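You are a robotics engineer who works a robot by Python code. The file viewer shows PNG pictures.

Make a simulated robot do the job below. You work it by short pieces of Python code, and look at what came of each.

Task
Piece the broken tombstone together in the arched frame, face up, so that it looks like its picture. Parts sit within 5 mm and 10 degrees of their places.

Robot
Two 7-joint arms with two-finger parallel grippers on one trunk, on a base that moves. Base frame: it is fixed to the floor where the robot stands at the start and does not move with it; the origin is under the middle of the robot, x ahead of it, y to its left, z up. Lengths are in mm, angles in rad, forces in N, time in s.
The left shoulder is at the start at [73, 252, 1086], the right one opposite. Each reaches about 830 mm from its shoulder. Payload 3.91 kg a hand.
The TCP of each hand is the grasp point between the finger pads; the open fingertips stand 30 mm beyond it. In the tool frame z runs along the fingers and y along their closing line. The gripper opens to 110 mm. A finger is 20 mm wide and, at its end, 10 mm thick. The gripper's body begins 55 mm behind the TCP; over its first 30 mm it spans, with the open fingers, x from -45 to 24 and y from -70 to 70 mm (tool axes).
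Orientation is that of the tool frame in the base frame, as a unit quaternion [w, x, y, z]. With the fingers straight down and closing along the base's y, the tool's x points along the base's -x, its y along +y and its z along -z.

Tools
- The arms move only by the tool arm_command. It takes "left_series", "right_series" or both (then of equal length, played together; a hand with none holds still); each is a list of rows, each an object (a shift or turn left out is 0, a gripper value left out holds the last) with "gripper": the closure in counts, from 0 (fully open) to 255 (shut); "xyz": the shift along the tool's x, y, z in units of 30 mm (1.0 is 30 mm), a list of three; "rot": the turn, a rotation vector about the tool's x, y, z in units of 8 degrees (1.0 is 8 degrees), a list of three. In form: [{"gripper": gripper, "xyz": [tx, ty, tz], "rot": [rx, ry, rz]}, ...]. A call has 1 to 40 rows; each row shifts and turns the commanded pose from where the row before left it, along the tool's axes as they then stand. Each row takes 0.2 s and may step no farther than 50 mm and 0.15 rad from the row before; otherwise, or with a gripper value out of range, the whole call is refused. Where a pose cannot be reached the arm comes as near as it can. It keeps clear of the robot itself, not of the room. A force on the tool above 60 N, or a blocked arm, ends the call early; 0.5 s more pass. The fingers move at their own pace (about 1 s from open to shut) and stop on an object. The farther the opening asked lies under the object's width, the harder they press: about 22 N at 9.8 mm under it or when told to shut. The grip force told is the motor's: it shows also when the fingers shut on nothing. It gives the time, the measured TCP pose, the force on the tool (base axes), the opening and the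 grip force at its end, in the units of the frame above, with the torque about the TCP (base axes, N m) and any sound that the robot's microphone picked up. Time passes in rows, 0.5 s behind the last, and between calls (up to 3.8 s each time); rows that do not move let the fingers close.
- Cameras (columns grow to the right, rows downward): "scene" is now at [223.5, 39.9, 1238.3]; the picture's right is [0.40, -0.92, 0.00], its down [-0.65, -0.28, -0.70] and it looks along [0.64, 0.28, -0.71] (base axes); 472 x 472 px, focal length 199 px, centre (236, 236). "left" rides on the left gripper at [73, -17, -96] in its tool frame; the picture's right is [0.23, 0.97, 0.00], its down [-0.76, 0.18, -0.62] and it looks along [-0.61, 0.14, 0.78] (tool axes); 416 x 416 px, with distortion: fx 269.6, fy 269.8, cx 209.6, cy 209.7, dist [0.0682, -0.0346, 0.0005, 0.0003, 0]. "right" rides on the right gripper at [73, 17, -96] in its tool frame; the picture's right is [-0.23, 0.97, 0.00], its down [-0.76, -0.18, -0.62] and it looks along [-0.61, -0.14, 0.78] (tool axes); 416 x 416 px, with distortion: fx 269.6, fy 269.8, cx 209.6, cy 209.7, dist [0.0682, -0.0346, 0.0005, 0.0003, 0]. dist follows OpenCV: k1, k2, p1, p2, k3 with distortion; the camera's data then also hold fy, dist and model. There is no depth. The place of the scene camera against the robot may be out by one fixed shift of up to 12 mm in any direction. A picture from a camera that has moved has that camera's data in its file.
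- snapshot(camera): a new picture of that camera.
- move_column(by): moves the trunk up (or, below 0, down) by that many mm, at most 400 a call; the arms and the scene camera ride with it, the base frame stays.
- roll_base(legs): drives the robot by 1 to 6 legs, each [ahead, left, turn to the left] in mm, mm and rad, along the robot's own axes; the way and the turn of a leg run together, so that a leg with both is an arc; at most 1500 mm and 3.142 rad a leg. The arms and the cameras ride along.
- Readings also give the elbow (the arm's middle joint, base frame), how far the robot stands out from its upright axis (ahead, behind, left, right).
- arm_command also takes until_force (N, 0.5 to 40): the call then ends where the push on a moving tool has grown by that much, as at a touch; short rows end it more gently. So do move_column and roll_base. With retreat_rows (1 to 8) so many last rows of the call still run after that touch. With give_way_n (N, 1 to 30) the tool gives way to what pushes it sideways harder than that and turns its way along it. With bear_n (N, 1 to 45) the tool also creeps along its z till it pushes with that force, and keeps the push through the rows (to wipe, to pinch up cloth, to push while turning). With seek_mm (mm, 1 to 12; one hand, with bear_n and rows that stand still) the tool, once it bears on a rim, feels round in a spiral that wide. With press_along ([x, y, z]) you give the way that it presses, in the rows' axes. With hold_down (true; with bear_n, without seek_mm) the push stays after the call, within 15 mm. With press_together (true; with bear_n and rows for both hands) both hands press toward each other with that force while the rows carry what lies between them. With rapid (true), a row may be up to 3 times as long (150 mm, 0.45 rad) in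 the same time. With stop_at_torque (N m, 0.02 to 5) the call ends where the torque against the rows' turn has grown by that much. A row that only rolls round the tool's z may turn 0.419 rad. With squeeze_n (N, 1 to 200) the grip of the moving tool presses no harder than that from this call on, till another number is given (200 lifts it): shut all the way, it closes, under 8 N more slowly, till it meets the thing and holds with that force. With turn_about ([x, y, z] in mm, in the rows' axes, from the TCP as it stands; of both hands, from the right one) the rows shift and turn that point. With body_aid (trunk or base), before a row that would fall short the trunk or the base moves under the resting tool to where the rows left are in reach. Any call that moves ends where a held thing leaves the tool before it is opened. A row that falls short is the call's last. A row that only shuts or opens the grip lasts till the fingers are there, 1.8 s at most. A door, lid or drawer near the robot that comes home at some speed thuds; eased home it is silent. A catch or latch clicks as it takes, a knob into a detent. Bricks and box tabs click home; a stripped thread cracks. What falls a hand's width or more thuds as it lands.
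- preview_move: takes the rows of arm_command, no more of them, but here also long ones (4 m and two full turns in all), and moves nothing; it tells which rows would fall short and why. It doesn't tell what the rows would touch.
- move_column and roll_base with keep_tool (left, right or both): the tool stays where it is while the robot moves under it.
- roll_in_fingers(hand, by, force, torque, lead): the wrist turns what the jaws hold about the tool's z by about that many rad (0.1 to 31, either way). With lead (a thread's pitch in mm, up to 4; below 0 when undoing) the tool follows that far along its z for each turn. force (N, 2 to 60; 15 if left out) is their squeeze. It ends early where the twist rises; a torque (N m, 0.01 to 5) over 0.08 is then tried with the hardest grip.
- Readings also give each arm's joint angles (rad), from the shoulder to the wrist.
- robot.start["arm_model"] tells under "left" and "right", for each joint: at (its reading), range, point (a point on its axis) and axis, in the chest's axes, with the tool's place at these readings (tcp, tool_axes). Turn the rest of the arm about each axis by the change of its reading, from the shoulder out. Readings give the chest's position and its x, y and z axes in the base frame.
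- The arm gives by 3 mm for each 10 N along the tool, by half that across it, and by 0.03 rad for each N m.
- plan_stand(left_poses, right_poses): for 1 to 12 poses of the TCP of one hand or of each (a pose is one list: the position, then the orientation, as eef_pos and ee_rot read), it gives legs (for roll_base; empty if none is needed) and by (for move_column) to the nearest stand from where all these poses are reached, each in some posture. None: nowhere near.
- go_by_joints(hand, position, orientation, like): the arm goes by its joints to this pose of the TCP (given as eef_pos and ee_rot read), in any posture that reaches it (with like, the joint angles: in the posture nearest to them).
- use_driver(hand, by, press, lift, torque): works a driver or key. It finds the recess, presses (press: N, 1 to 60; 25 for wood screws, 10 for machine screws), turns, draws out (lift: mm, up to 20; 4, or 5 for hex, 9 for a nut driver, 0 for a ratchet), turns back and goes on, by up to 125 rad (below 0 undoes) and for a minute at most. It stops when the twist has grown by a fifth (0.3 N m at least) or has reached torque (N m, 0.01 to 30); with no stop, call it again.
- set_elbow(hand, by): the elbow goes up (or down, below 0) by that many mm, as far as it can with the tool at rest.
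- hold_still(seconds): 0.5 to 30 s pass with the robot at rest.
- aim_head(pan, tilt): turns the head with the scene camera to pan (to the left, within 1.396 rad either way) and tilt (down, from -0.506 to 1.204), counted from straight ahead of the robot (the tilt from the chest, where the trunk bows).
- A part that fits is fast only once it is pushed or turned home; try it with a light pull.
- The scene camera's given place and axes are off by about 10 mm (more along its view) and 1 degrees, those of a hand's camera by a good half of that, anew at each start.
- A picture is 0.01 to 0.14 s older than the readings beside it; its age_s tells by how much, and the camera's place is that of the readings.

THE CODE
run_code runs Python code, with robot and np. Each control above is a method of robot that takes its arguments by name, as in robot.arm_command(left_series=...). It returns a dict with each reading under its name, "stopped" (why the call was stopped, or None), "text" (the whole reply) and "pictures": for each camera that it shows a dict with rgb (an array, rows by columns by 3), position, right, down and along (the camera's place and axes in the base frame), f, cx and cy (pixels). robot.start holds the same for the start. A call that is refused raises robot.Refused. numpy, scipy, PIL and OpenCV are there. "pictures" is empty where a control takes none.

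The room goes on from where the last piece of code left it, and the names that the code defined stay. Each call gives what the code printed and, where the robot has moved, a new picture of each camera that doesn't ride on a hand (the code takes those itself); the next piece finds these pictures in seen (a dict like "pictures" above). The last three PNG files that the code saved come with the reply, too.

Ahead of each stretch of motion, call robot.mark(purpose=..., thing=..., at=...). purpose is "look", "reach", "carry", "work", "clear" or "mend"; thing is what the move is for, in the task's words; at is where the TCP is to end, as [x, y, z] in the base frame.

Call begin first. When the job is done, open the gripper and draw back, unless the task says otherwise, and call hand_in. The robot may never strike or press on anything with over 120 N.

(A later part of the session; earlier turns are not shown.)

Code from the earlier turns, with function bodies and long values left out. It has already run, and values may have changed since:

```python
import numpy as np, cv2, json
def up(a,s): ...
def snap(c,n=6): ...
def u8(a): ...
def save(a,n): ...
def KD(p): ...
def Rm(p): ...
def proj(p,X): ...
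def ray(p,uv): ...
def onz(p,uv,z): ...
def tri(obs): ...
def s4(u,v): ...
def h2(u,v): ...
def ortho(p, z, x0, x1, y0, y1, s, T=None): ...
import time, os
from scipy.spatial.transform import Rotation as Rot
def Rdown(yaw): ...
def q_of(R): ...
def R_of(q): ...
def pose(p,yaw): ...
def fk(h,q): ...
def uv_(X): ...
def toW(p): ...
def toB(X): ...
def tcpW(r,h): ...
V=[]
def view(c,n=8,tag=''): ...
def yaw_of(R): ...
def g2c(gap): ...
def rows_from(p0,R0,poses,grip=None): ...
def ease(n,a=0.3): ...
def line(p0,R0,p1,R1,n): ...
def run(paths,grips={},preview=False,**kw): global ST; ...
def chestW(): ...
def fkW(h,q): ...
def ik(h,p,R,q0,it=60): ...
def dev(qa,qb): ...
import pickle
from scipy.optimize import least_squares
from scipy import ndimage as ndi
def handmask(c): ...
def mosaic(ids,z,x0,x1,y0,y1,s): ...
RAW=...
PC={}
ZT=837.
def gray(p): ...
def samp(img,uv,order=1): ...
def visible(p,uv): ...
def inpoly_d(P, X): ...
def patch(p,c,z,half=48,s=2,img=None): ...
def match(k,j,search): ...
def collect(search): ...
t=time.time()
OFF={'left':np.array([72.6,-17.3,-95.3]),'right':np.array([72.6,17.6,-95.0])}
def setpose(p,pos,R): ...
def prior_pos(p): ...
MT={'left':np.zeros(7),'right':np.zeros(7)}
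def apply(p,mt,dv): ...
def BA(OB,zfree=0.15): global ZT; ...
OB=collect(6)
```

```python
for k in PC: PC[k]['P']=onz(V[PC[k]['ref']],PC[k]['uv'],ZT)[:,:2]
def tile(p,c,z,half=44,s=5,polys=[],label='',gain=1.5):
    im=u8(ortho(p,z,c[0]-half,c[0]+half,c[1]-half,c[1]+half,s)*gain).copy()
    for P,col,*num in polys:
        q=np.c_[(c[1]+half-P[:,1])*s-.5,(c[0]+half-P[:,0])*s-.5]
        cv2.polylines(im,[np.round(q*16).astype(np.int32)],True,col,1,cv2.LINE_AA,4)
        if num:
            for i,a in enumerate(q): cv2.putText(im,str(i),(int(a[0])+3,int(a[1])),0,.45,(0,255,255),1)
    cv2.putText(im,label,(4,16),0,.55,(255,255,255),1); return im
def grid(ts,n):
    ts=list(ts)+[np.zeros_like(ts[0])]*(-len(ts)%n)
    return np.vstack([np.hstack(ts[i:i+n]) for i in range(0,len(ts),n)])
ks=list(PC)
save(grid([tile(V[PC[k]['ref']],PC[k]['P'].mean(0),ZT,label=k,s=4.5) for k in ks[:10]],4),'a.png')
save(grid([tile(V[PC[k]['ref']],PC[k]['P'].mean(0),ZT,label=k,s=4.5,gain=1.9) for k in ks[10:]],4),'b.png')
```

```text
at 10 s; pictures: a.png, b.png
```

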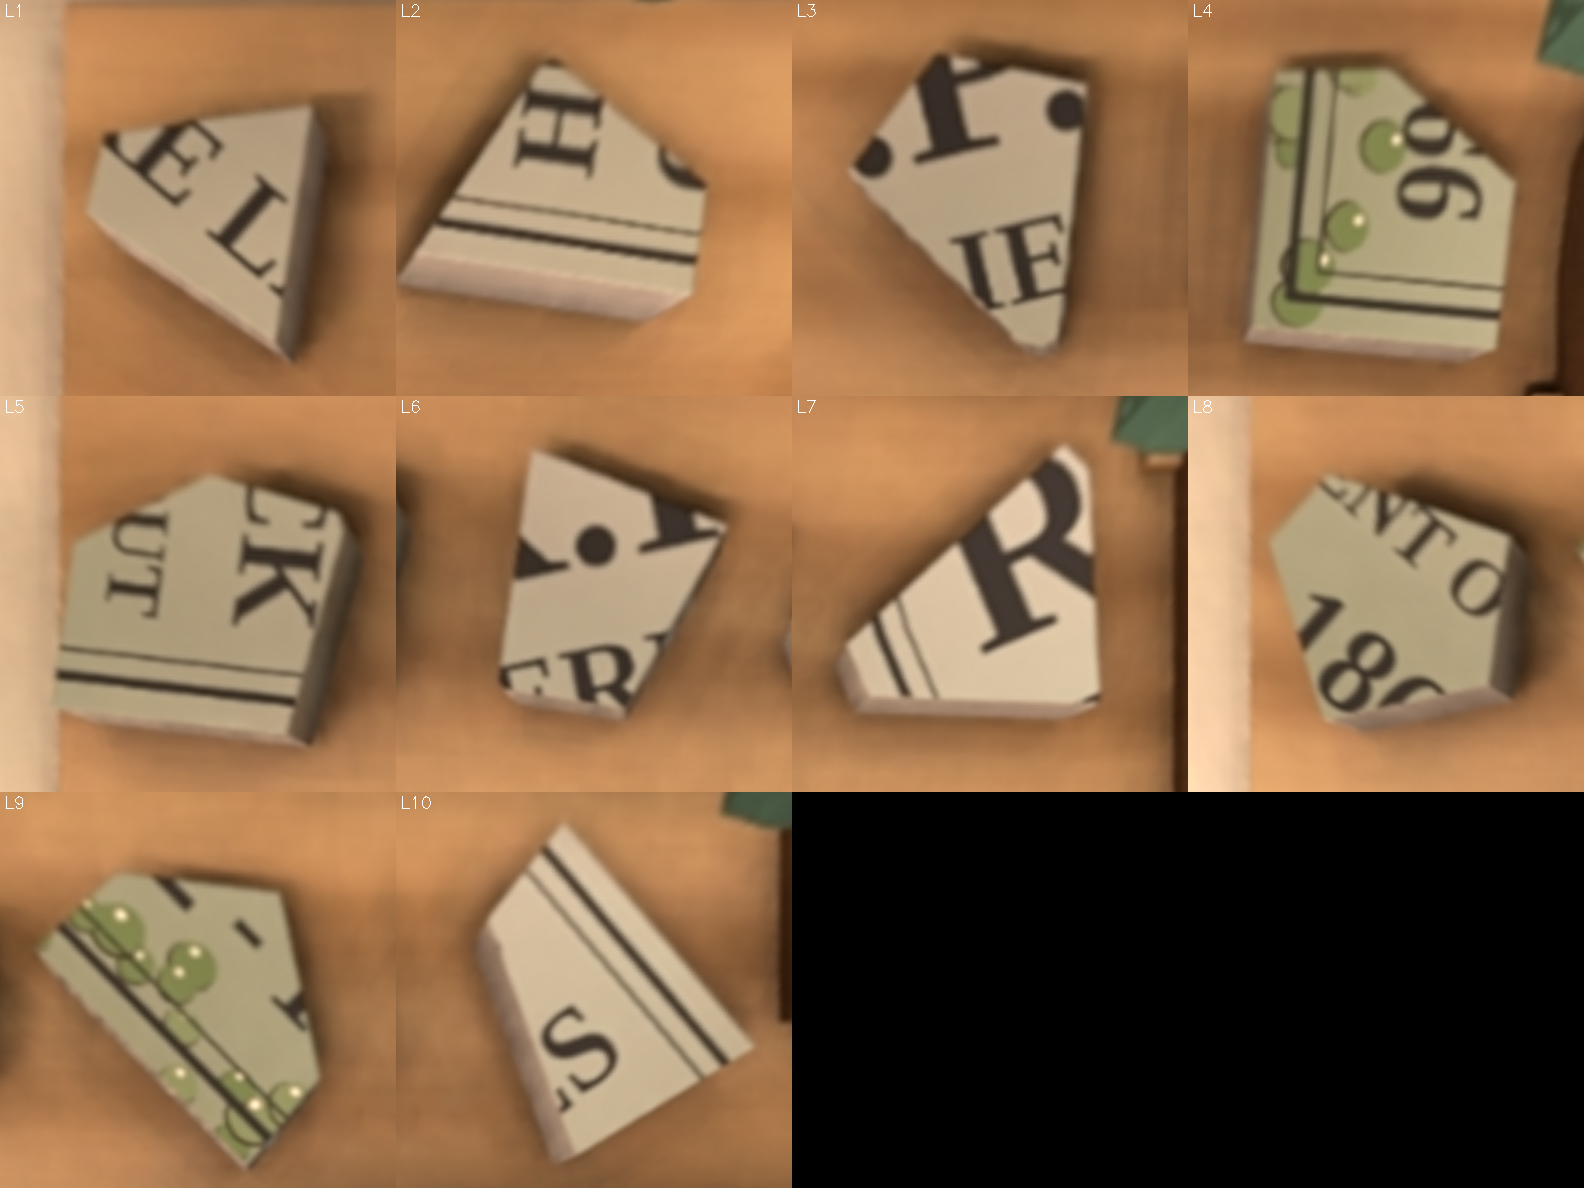

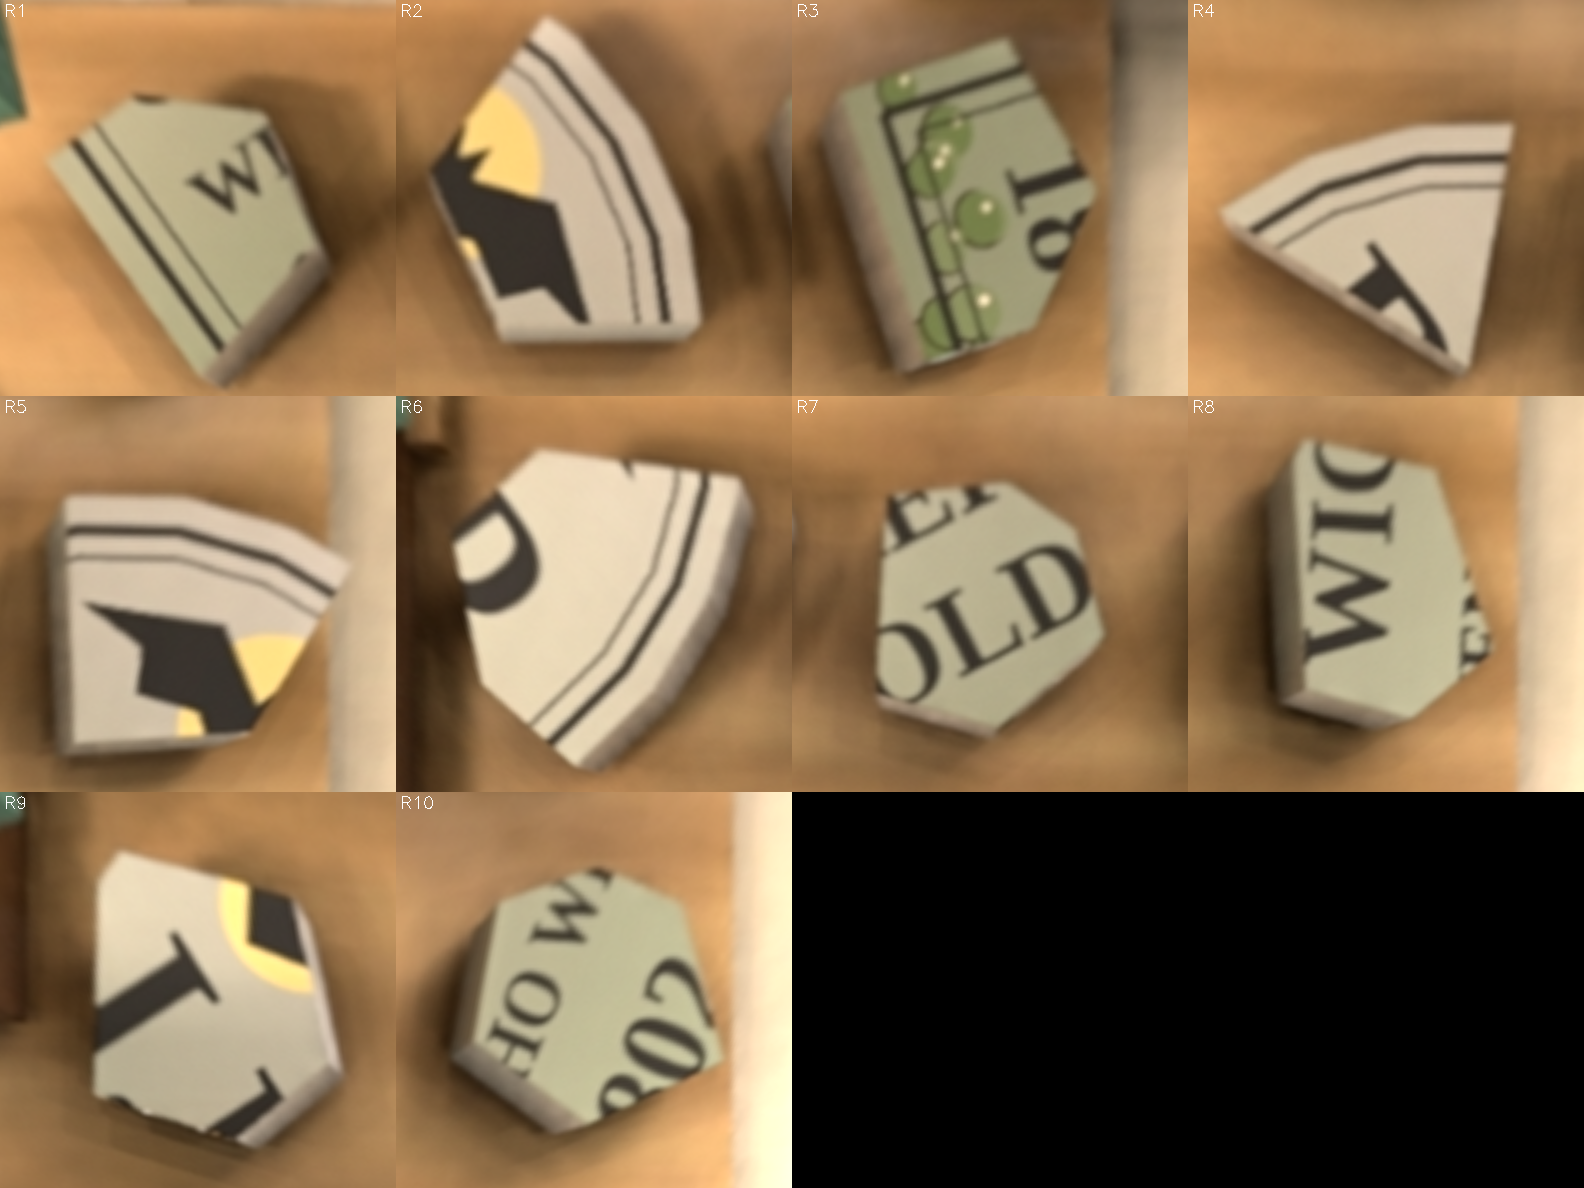

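```python
RAW2={'L1':[(105,133),(312,103),(277,343),(87,212)],
'L2':[(541,62),(556,57),(708,184),(692,292),(415,251)],
'L3':[(938,52),(1088,81),(1058,347),(1027,345),(848,171)],
'L4':[(1277,69),(1391,68),(1516,182),(1496,349),(1252,326)],
'L5':[(210,473),(342,512),(290,733),(53,707),(74,545)],
'L6':[(533,449),(727,523),(623,713),(499,689)],
'L7':[(1063,443),(1088,466),(1101,706),(868,697),(842,646)],
'L8':[(1323,475),(1509,535),(1490,686),(1325,721),(1269,542)],
'L9':[(119,872),(282,892),(321,1079),(248,1166),(36,948)],
'L10':[(564,821),(756,1047),(574,1155),(487,918)],
'R1':[(137,96),(265,110),(319,249),(212,377),(48,160)],
'R2':[(547,15),(578,42),(645,123),(690,228),(703,324),(497,322),(429,171)],
'R3':[(841,92),(1008,37),(1098,188),(1037,326),(926,363)],
'R4':[(1223,211),(1308,157),(1414,127),(1515,123),(1469,368)],
'R5':[(66,495),(187,497),(297,529),(352,566),(250,733),(74,741)],
'R6':[(539,448),(738,476),(707,600),(650,695),(579,764),(482,685),(453,542)],
'R7':[(887,495),(1008,481),(1077,528),(1106,634),(997,727),(874,694)],
'R8':[(1301,438),(1437,468),(1494,656),(1416,717),(1304,689)],
'R9':[(121,851),(293,898),(333,1061),(240,1142),(93,1096),(98,884)],
'R10':[(499,903),(603,866),(682,903),(724,1061),(589,1122),(473,1047)]}
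def ccw(P):
    E=np.roll(P,-1,0); return P if np.sum(P[:,0]*E[:,1]-P[:,1]*E[:,0])>0 else P[::-1].copy()
def cent(P):
    E=np.roll(P,-1,0); w=P[:,0]*E[:,1]-P[:,1]*E[:,0]; return ((P+E)*w[:,None]).sum(0)/(3*w.sum())
def area(P):
    E=np.roll(P,-1,0); return (P[:,0]*E[:,1]-P[:,1]*E[:,0]).sum()/2
for n,k in enumerate(ks):
    n%=10; a=np.array(RAW2[k],float)-[396*(n%4),396*(n//4)]+.5; c=PC[k]['P'].mean(0)
    P=ccw(np.c_[c[0]+44-a[:,1]/4.5,c[1]+44-a[:,0]/4.5]); PC[k]['P']=P
    PC[k]['uv']=proj(V[PC[k]['ref']],np.c_[P,np.full(len(P),ZT)])
def feat(p):
    if 'ft' not in p:
        a=np.sqrt(p['rgb'].astype(np.float32)+4); a=p['rgb'].astype(np.float32)/ (p['rgb'][20:200].mean()+10)
        Y=a@np.array([.3,.5,.2],np.float32)
        p['ft']=[ndi.spline_filter(x,3,output=np.float32) for x in (Y,1.6*(a[...,0]-a[...,1]),1.0*(a[...,0]-a[...,2]))]
    return p['ft']
def edgefit(p,A,B,z,rng_=1.5,trim=2.0,sign=None):
    # A->B with outward normal on the right of travel (ccw polygon); returns offsets at both ends, strength, mm/px
    L=np.linalg.norm(B-A); t=(B-A)/L; n=np.array([t[1],-t[0]])
    tr=min(trim,L*0.28); s=np.arange(tr,L-tr+1e-6,0.5); d=np.arange(-rng_-.6,rng_+.601,0.1)
    X=A+s[:,None,None]*t+d[None,:,None]*n; uv=proj(p,np.concatenate([X,np.full(X.shape[:2]+(1,),z)],-1))
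    ok=visible(p,uv).all(1)
    if ok.mean()<0.5 or ok.sum()<3: return None
    uv=uv[ok]; s=s[ok]
    m=uv.shape[0]//2; e=uv[-1,len(d)//2]-uv[0,len(d)//2]; e/=np.linalg.norm(e); dn=(uv[m,-1]-uv[m,0])/(d[-1]-d[0]); res=1/abs(dn[0]*e[1]-dn[1]*e[0])
    G=0
    for ci,f in enumerate(feat(p)):
        I=ndi.map_coordinates(f,[uv[...,1],uv[...,0]],order=3,prefilter=False,mode='nearest')
        g=np.gradient(ndi.gaussian_filter1d(I,1.5,axis=0),0.1,axis=1)
        G=G+g**2
    G=np.sqrt(G)*res
    G=G/(G.max(1,keepdims=True)+0.03)
    w=(s-s.mean())/max(np.ptp(s),1e-6)
    best=(-1,0,0); sl=np.arange(-1.6,1.61,0.1) if L>9 else [0.]
    o=np.arange(-rng_,rng_+.01,0.05); S=np.zeros((len(sl),len(o)))
    for i,k_ in enumerate(sl):
        S[i]=ndi.map_coordinates(G,[np.repeat(np.arange(len(s))[:,None],len(o),1),(o[None]+k_*w[:,None]-d[0])/0.1],order=1,mode='nearest').mean(0)
    i,j=np.unravel_index(S.argmax(),S.shape)
    if j in(0,len(o)-1): return None
    k_=sl[i]/max(np.ptp(s),1e-6)
    return dict(s=np.array([s[0],s[-1]]),o=o[j]+k_*(np.array([s[0],s[-1]])-s.mean()),S=S[i,j],res=res,pts=A+np.array([s[0],s[-1]])[:,None]*t+(o[j]+k_*(np.array([s[0],s[-1]])-s.mean()))[:,None]*n,n=n)
TH=25.
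def sidew(p,A,B,z):  # apparent width (mm in the top plane) of the side face; <0 hidden
    t=(B-A)/np.linalg.norm(B-A); n=np.array([t[1],-t[0]]); d=(p['position'][:2]-(A+B)/2)@n
    return d*TH/(p['position'][2]-z+TH)
def inter(l1,l2): return np.linalg.solve(np.array([l1[0],l2[0]]),np.array([l1[1],l2[1]]))
def fitpoly(k,views,verbose=False):
    P=PC[k]['P']; Ls=[]
    for i in range(len(P)):
        A,B=P[i],P[(i+1)%len(P)]; L=np.linalg.norm(B-A); t=(B-A)/L; n=np.array([t[1],-t[0]])
        s=[0,L];o=[0,0];w=[1/.6]*2; txt=''
        for p in views:
            e=edgefit(p,A,B,ZT,1.3)
            if e is None or e['res']>1.8: continue
            sw=sidew(p,A,B,ZT); sig=0.2*e['res']/max(e['S'],.2)*(1 if sw<0 else 1.5 if sw>3*e['res'] else 4)
            s+=list(e['s']);o+=list(e['o']);w+=[1/sig]*2; txt+=' v%d(%.1f %.1f|%.1f)'%(p['id'],*e['o'],sig)
        s,o,w=map(np.array,(s,o,w))
        x=least_squares(lambda x:(x[0]+(x[1]-x[0])*s/L-o)*w,[0,0],loss='soft_l1').x
        a,b=A+x[0]*n,B+x[1]*n; t=(b-a)/np.linalg.norm(b-a); n=np.array([t[1],-t[0]]); Ls.append((n,n@a,a,b))
        if verbose: print(k,i,'L%.0f'%L,np.round(x,2),txt)
    Q=[]
    for i in range(len(P)):
        l1,l2=Ls[i-1],Ls[i]
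        Q.append(inter(l1,l2) if l1[0]@l2[0]<0.9 else (l1[3]+l2[2])/2)
    return np.array(Q)
HV=[p for p in V if p['cam']!='scene']
t=time.time()
for k in ks: PC[k]['P']=fitpoly(k,HV,k in('L4','R3','R10','L9'))
print(time.time()-t)
save(grid([tile(V[PC[k]['ref']],PC[k]['P'].mean(0),ZT,label=k,s=4.5,polys=[(PC[k]['P'],(255,0,0),1)]) for k in ks[:10]],4),'a.png')
save(grid([tile(V[PC[k]['ref']],PC[k]['P'].mean(0),ZT,label=k,s=4.5,gain=1.9,polys=[(PC[k]['P'],(255,0,0),1)]) for k in ks[10:]],4),'b.png')
```

```text
L4 0 L54 [-0.17  0.47]  v5(-0.4 0.8|0.4) v6(-0.7 1.0|0.8) v8(-0.6 1.0|0.5) v10(0.2 0.2|0.3)
L4 1 L37 [0.1  0.05]  v5(0.2 0.4|0.4) v6(0.3 0.3|0.3) v8(0.2 0.2|0.2) v10(-0.2 -0.3|0.2)
L4 2 L38 [-0.19 -0.19]  v5(-0.2 -0.2|0.2) v8(0.0 0.0|0.3) v10(-0.3 -0.3|0.2)
L4 3 L25 [-0.07 -0.32]  v5(-0.1 0.1|0.3) v8(-0.2 -0.2|0.4) v10(-0.0 -0.6|0.2)
L4 4 L57 [0.39 0.14]  v5(0.5 0.3|0.3) v6(0.0 -0.4|1.2) v8(0.5 -0.2|1.0) v10(0.5 0.1|0.8)
L9 0 L68 [0.78 0.12]  v1(1.4 -0.2|0.6) v4(0.7 0.2|0.4) v6(0.9 1.3|0.7)
L9 1 L25 [ 0.19 -0.26]  v1(1.4 -0.2|0.7) v6(-0.2 -0.6|0.7)
L9 2 L42 [-0.19 -0.59]  v1(0.1 -0.4|1.4) v4(-0.4 -0.7|0.3) v6(-0.1 -0.5|0.2)
L9 3 L36 [-0.09 -0.03]  v1(-0.3 -0.1|0.4) v4(0.0 0.1|0.3) v6(-0.1 -0.1|0.2)
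L9 4 L25 [ 0.5  -0.03]  v1(0.5 -0.1|0.4) v4(0.7 -0.0|0.2) v6(0.4 0.1|0.2)
R3 0 L26 [-0.45  0.22]  v5(-0.2 0.9|0.6) v9(-1.1 -0.1|0.5) v11(-0.7 0.1|0.4) v13(0.8 0.4|0.6)
R3 1 L34 [-0.4  -0.05]  v5(-0.2 0.7|0.4) v13(-0.4 -0.1|0.2)
R3 2 L39 [-0.5  -0.29]  v9(-0.7 0.3|0.4) v13(-0.5 -0.5|0.2)
R3 3 L39 [ 0.07 -0.13]  v11(0.1 -0.1|0.3) v13(0.1 -0.1|0.2)
R3 4 L63 [ 0.38 -0.59]  v9(0.6 -0.8|0.6) v11(0.4 -0.7|0.5) v13(0.4 -0.5|0.4)
R10 0 L31 [-1.31  0.21]  v2(-1.1 0.2|0.7) v7(-1.5 0.2|0.3)
R10 1 L33 [ 0.26 -0.17]  v7(0.3 -0.1|0.1)
R10 2 L36 [-0.27 -0.27]  v7(-0.3 -0.3|0.2)
R10 3 L19 [ 0.02 -0.3 ]  v7(0.0 -0.3|0.2)
R10 4 L25 [0.28 0.31]  v2(0.3 0.5|0.4) v7(0.3 0.3|0.2)
R10 5 L33 [0.26 0.31]  v2(0.3 0.6|0.6) v7(0.3 0.3|0.3)
8.430924892425537
at 10 s; pictures: a.png, b.png
```

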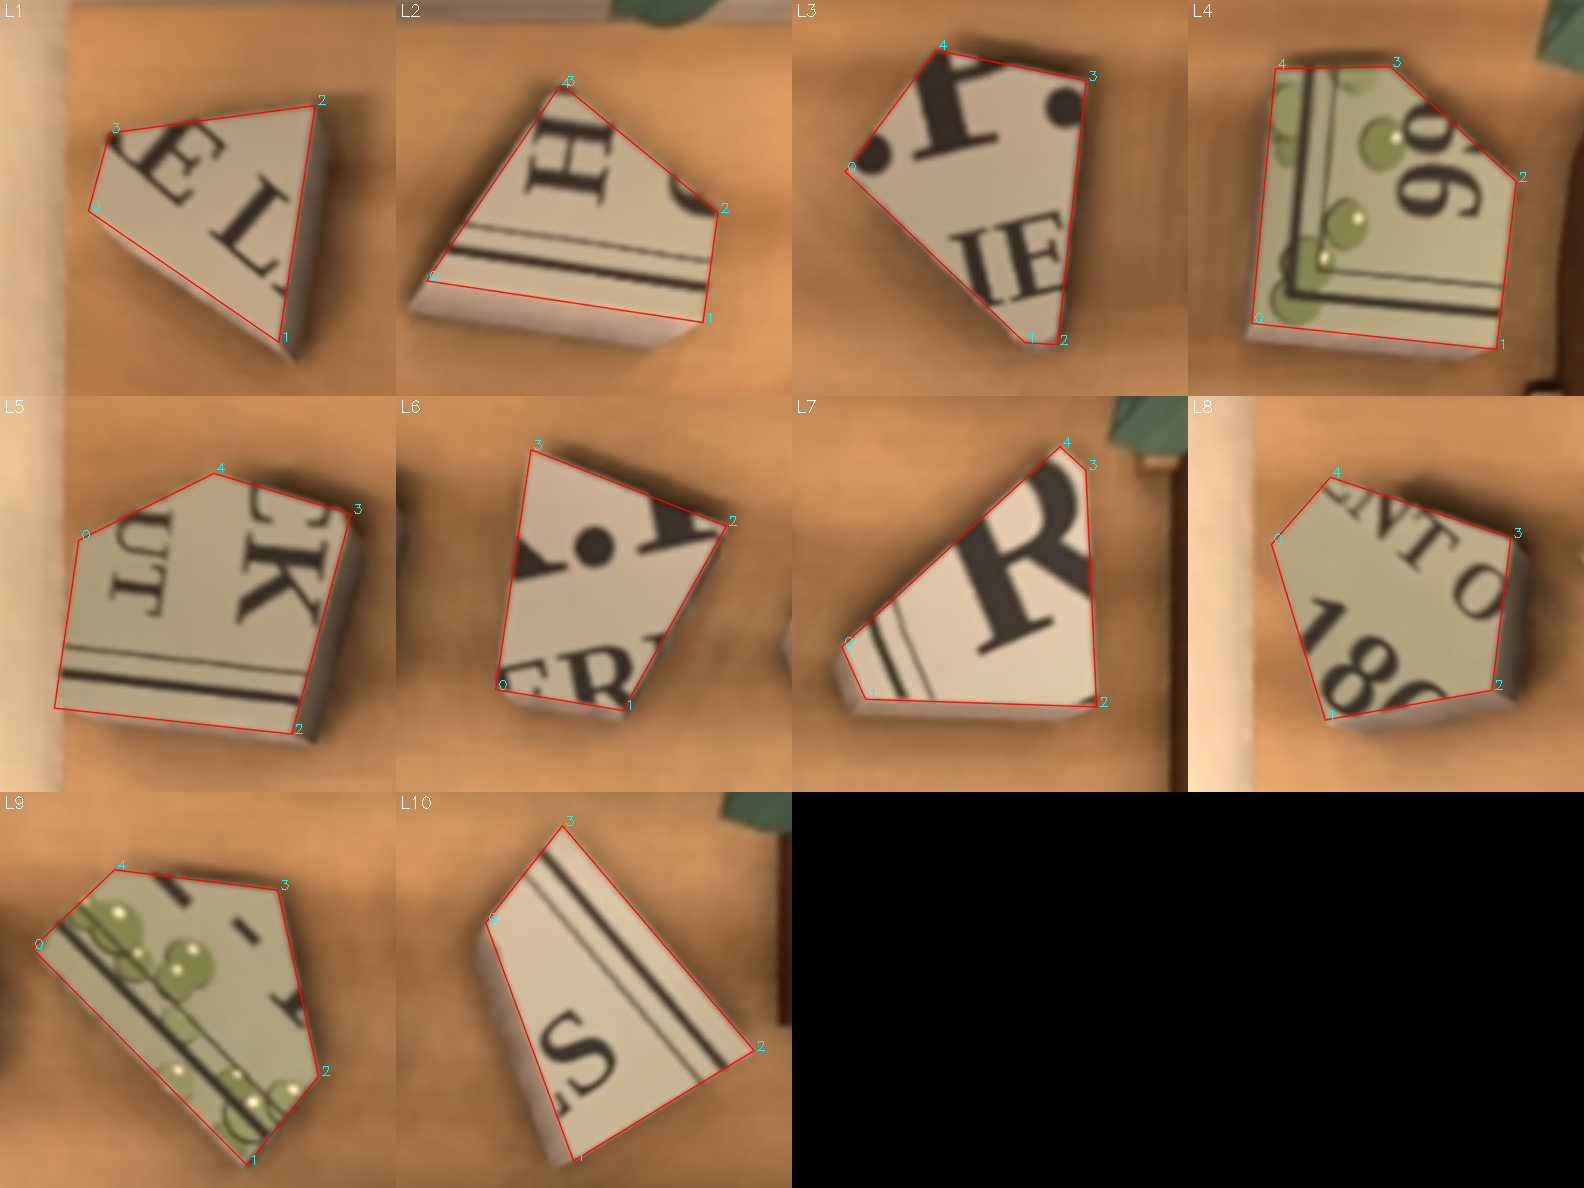

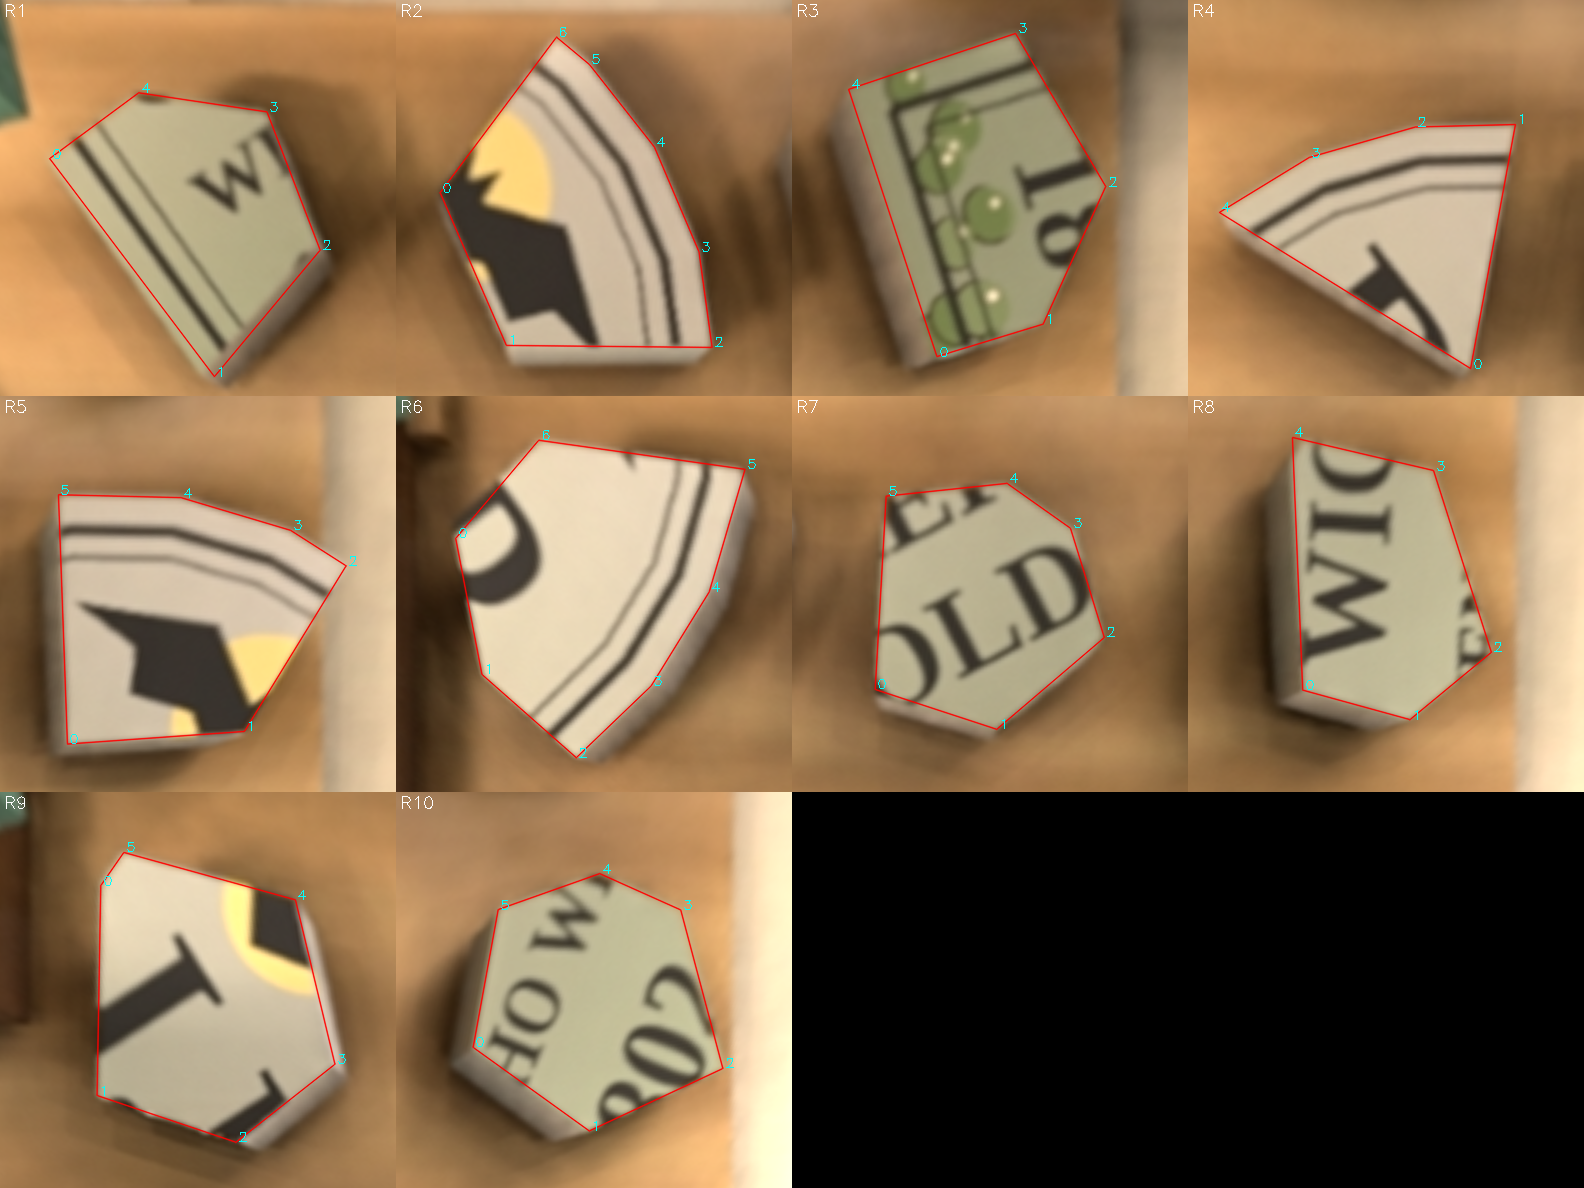

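```python
ADJ=[('R3',0,'L9',4),('R3',1,'R10',1),('R3',2,'R1',1),('L9',1,'L4',3),('L9',2,'L8',0),('L9',3,'R10',2),('L4',1,'L5',0),('L4',2,'L8',1),
('R1',2,'R10',0),('R1',3,'R7',0),('R1',4,'L2',1),('R10',3,'L8',4),('R10',4,'R8',1),('R10',5,'R7',1),('L8',2,'L5',4),('L8',3,'R8',2),('L5',2,'L10',1),('L5',3,'R8',3),
('R8',4,'L1',0),('R8',0,'R7',2),('R7',3,'L1',3),('R7',4,'L6',0),('R7',5,'L2',2),('L2',4,'L7',1),('L7',2,'L6',3),('L7',3,'R9',5),('L7',4,'R4',4),('L6',1,'L1',2),('L6',2,'R9',0),
('L1',1,'L3',0),('L3',2,'L10',0),('L3',3,'R6',0),('L3',4,'R9',1),('L10',3,'R6',1),('R6',5,'R2',1),('R6',6,'R9',2),('R9',3,'R2',0),('R9',4,'R5',0),('R2',6,'R5',1),('R5',5,'R4',0)]
def R2(a): return np.array([[np.cos(a),-np.sin(a)],[np.sin(a),np.cos(a)]])
def xf(P,x): return P@R2(x[2]).T+x[:2]
for k in ks: PC[k]['c']=cent(PC[k]['P']); PC[k]['Q']=PC[k]['P']-PC[k]['c']
def edge(P,i): return P[i],P[(i+1)%len(P)]
def ang(v): return np.arctan2(v[1],v[0])
# layout coords: x = up the stone (u), y = to its left (v); origin bottom middle
a,b=edge(PC['R3']['Q'],4); an=-np.pi/2-ang(b-a); SOL={'R3':np.r_[np.array([0,95])-R2(an)@a,an]}
while len(SOL)<20:
    for k,i,m,j in ADJ+[(m,j,k,i) for k,i,m,j in ADJ]:
        if k in SOL and m not in SOL:
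            a,b=edge(xf(PC[k]['Q'],SOL[k]),i); c,d=edge(PC[m]['Q'],j); an=ang(a-b)-ang(d-c)
            SOL[m]=np.r_[(a+b)/2-R2(an)@((c+d)/2),an]
# outline edge index: 0 right side,1..12 arch from right to left,13 left side,14 bottom
OUT=[('R3',4,14),('L9',0,14),('L4',4,14),('L4',0,0),('L5',1,0),('L10',2,0),('R3',3,13),('R1',0,13),('L2',0,13),('L7',0,13)]
def outline(W,H1,Rv):
    a=np.linspace(0,np.pi,13); return np.vstack([[0,-W/2],np.c_[H1+Rv*np.sin(a),-W/2*np.cos(a)],[0,W/2]])
def nrm(a,b): t=(b-a)/np.linalg.norm(b-a); return np.array([t[1],-t[0]])
def solve(gfix=None,rep=False):
    def f(x):
        S={k:x[3*n:3*n+3] for n,k in enumerate(ks)}; g,W,H1,Rv=x[60:]; 
        if gfix is not None: g=gfix
        Q={k:xf(PC[k]['Q'],S[k]) for k in ks}; O=ccw(outline(W,H1,Rv)); r=[];nm=[]
        for k,i,m,j in ADJ:
            a,b=edge(Q[k],i);c,d=edge(Q[m],j); n=nrm(a,b)-nrm(c,d); n/=np.linalg.norm(n); t=np.array([-n[1],n[0]])
            lo=max(a@t,d@t);hi=min(b@t,c@t)
            for s in (lo*.8+hi*.2,lo*.2+hi*.8):
                r.append((np.interp(s,[d@t,c@t],[d@n,c@n])-np.interp(s,[a@t,b@t],[a@n,b@n])-g)/0.3); nm.append((k,i,m,j))
            r.append(((a+b-c-d)@t/2)/4); nm.append((k,i,m,j,'t'))
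        O=outline(W,H1,Rv); 
        for k,i,o in OUT:
            A,B=edge(O,o); n=nrm(A,B); a,b=edge(Q[k],i)
            r+=[((a*.8+b*.2-A)@n)/.25,((a*.2+b*.8-A)@n)/.25]; nm+=[(k,i,'out',o)]*2
        r.append((x[60]-2)/10); r.append((Rv-W/2)/(2 if len(OUT)>10 else .1)); r.append((H1-170)/100)
        return np.array(r),nm
    x0=np.r_[np.concatenate([SOL[k] for k in ks]),2,190,170,95]
    o=least_squares(lambda x:f(x)[0],x0,loss='soft_l1')
    r,nm=f(o.x)
    if rep:
        for a,b in zip(r,nm):
            if abs(a)>1.5: print(b,round(a,1))
    print('cost',round(o.cost,1),np.round(o.x[60:],2))
    return {k:o.x[3*n:3*n+3] for n,k in enumerate(ks)},o.x[60:]
print(area(outline(190,170,95)))
SOL,GP=solve(rep=True)
def render(SOL,s=3.6,polys=True):
    x0,x1,y0,y1=-15,295,-110,110
    xs=x1-(np.arange(int((x1-x0)*s))+.5)/s; ys=y1-(np.arange(int((y1-y0)*s))+.5)/s
    X=np.stack(np.meshgrid(xs,ys,indexing='ij'),-1); im=np.full(X.shape[:2]+(3,),40.,np.float32); im[...,0]=90
    for k in SOL:
        Q=xf(PC[k]['Q'],SOL[k]); m=inpoly_d(Q,X)>0; Y=(X[m]-SOL[k][:2])@R2(SOL[k][2])+PC[k]['c']
        p=V[PC[k]['ref']]; uv=proj(p,np.c_[Y,np.full(len(Y),ZT)]); col=np.stack([samp(p['rgb'][...,c],uv,1) for c in range(3)],-1)
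        im[m]=col*200/np.percentile(col[:,1],85)
    im=u8(im).copy()
    for k in SOL: cv2.putText(im,k,(int((y1-SOL[k][1])*s)-12,int((x1-SOL[k][0])*s)),0,.6,(0,0,255),2)
    return im
save(render(SOL),'a.png')
save(np.hstack([ortho(V[i],ZT-10,530,900,-100,160,2.2)*1.6 for i in (5,1,3)]),'b.png')
```

```text
46315.051292301505
('L4', 2, 'L8', 1) 2.7
('R1', 2, 'R10', 0) 3.9
('R6', 6, 'R9', 2) 5.1
('R9', 3, 'R2', 0) -1.7
('R9', 3, 'R2', 0) 1.6
cost 22.0 [  1.11 189.47 170.    94.74]
at 10 s; pictures: a.png, b.png
```

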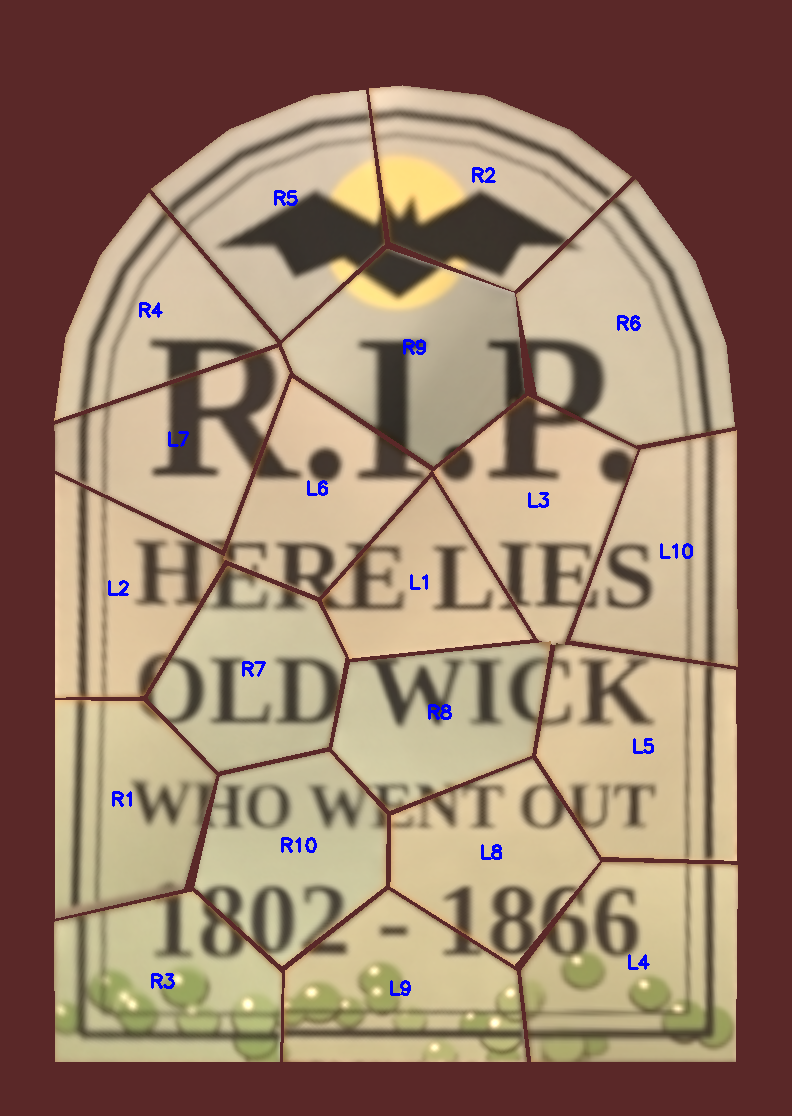

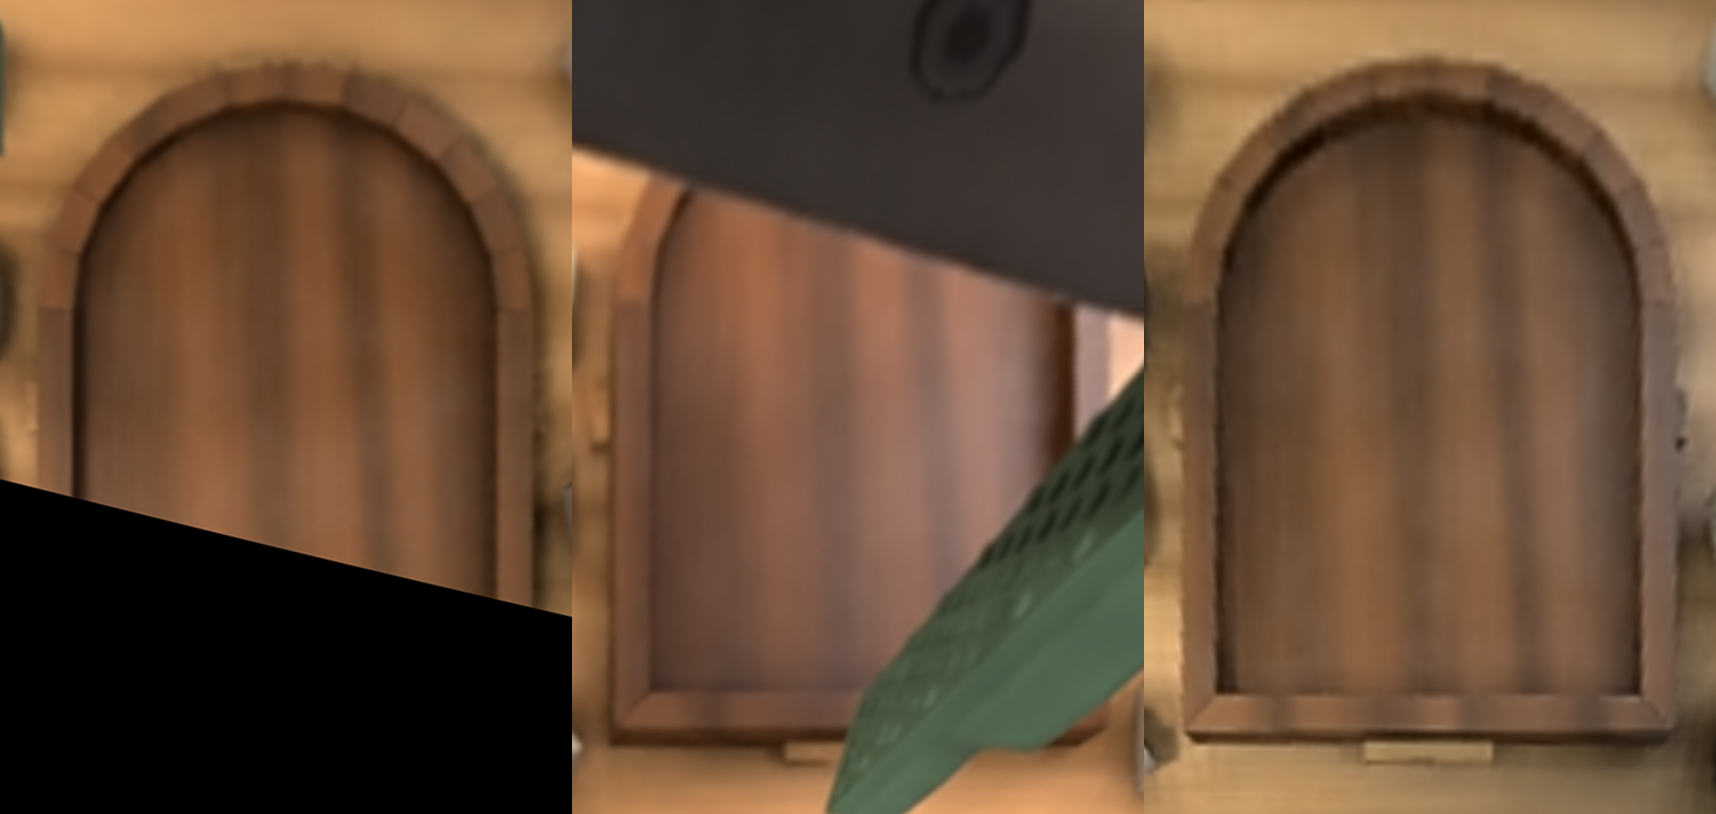

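```python
res=[]
for k in ks:
    P=PC[k]['P']
    for i in range(len(P)):
        A,B=edge(P,i)
        if np.linalg.norm(B-A)<25: continue
        for p in HV:
            sw=sidew(p,A,B,ZT)
            if sw<8: continue
            e=edgefit(p,A,B,ZT-25,3.5)
            if e is None or e['res']>1.6: continue
            n=e['n']; d=(p['position'][:2]-(A+B)/2)@n; H=p['position'][2]-ZT+25
            res.append((p['cam']=='left',d/H,e['o'].mean(),e['S']))
res=np.array(res)
for c in (1,0):
    r=res[res[:,0]==c]; print(len(r),'thickness',np.round(np.percentile(25+r[:,2]/r[:,1],[25,50,75]),2), np.polyfit(r[:,1],r[:,2],1))
def crop(p,u0,v0,w,h,s,g=2.2):
    im=u8(up(p['rgb'][v0:v0+h,u0:u0+w],s)*g).copy()
    for u in range((u0//10+1)*10,u0+w,10): cv2.line(im,(int((u-u0+.5)*s),0),(int((u-u0+.5)*s),8),(255,255,255),1); cv2.putText(im,str(u),(int((u-u0+.5)*s)-12,22),0,.4,(255,255,255),1)
    for v in range((v0//10+1)*10,v0+h,10): cv2.line(im,(0,int((v-v0+.5)*s)),(8,int((v-v0+.5)*s)),(255,255,255),1); cv2.putText(im,str(v),(10,int((v-v0+.5)*s)+4),0,.4,(255,255,255),1)
    return im
save(np.vstack([np.hstack([crop(V[4],30,125,100,100,7),crop(V[4],285,170,100,100,7)]),np.hstack([crop(V[5],55,160,100,100,7),crop(V[5],316,110,100,100,7)])]),'a.png')
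save(np.hstack([crop(V[6],0,70,130,200,5),crop(V[7],300,60,116,200,5,2.8)]),'b.png')
```

```text
19 thickness [20.38 20.74 21.24] [-5.53470469  0.83373341]
16 thickness [20.91 21.47 23.14] [-6.12270492  1.72024175]
at 10 s; pictures: a.png, b.png
```

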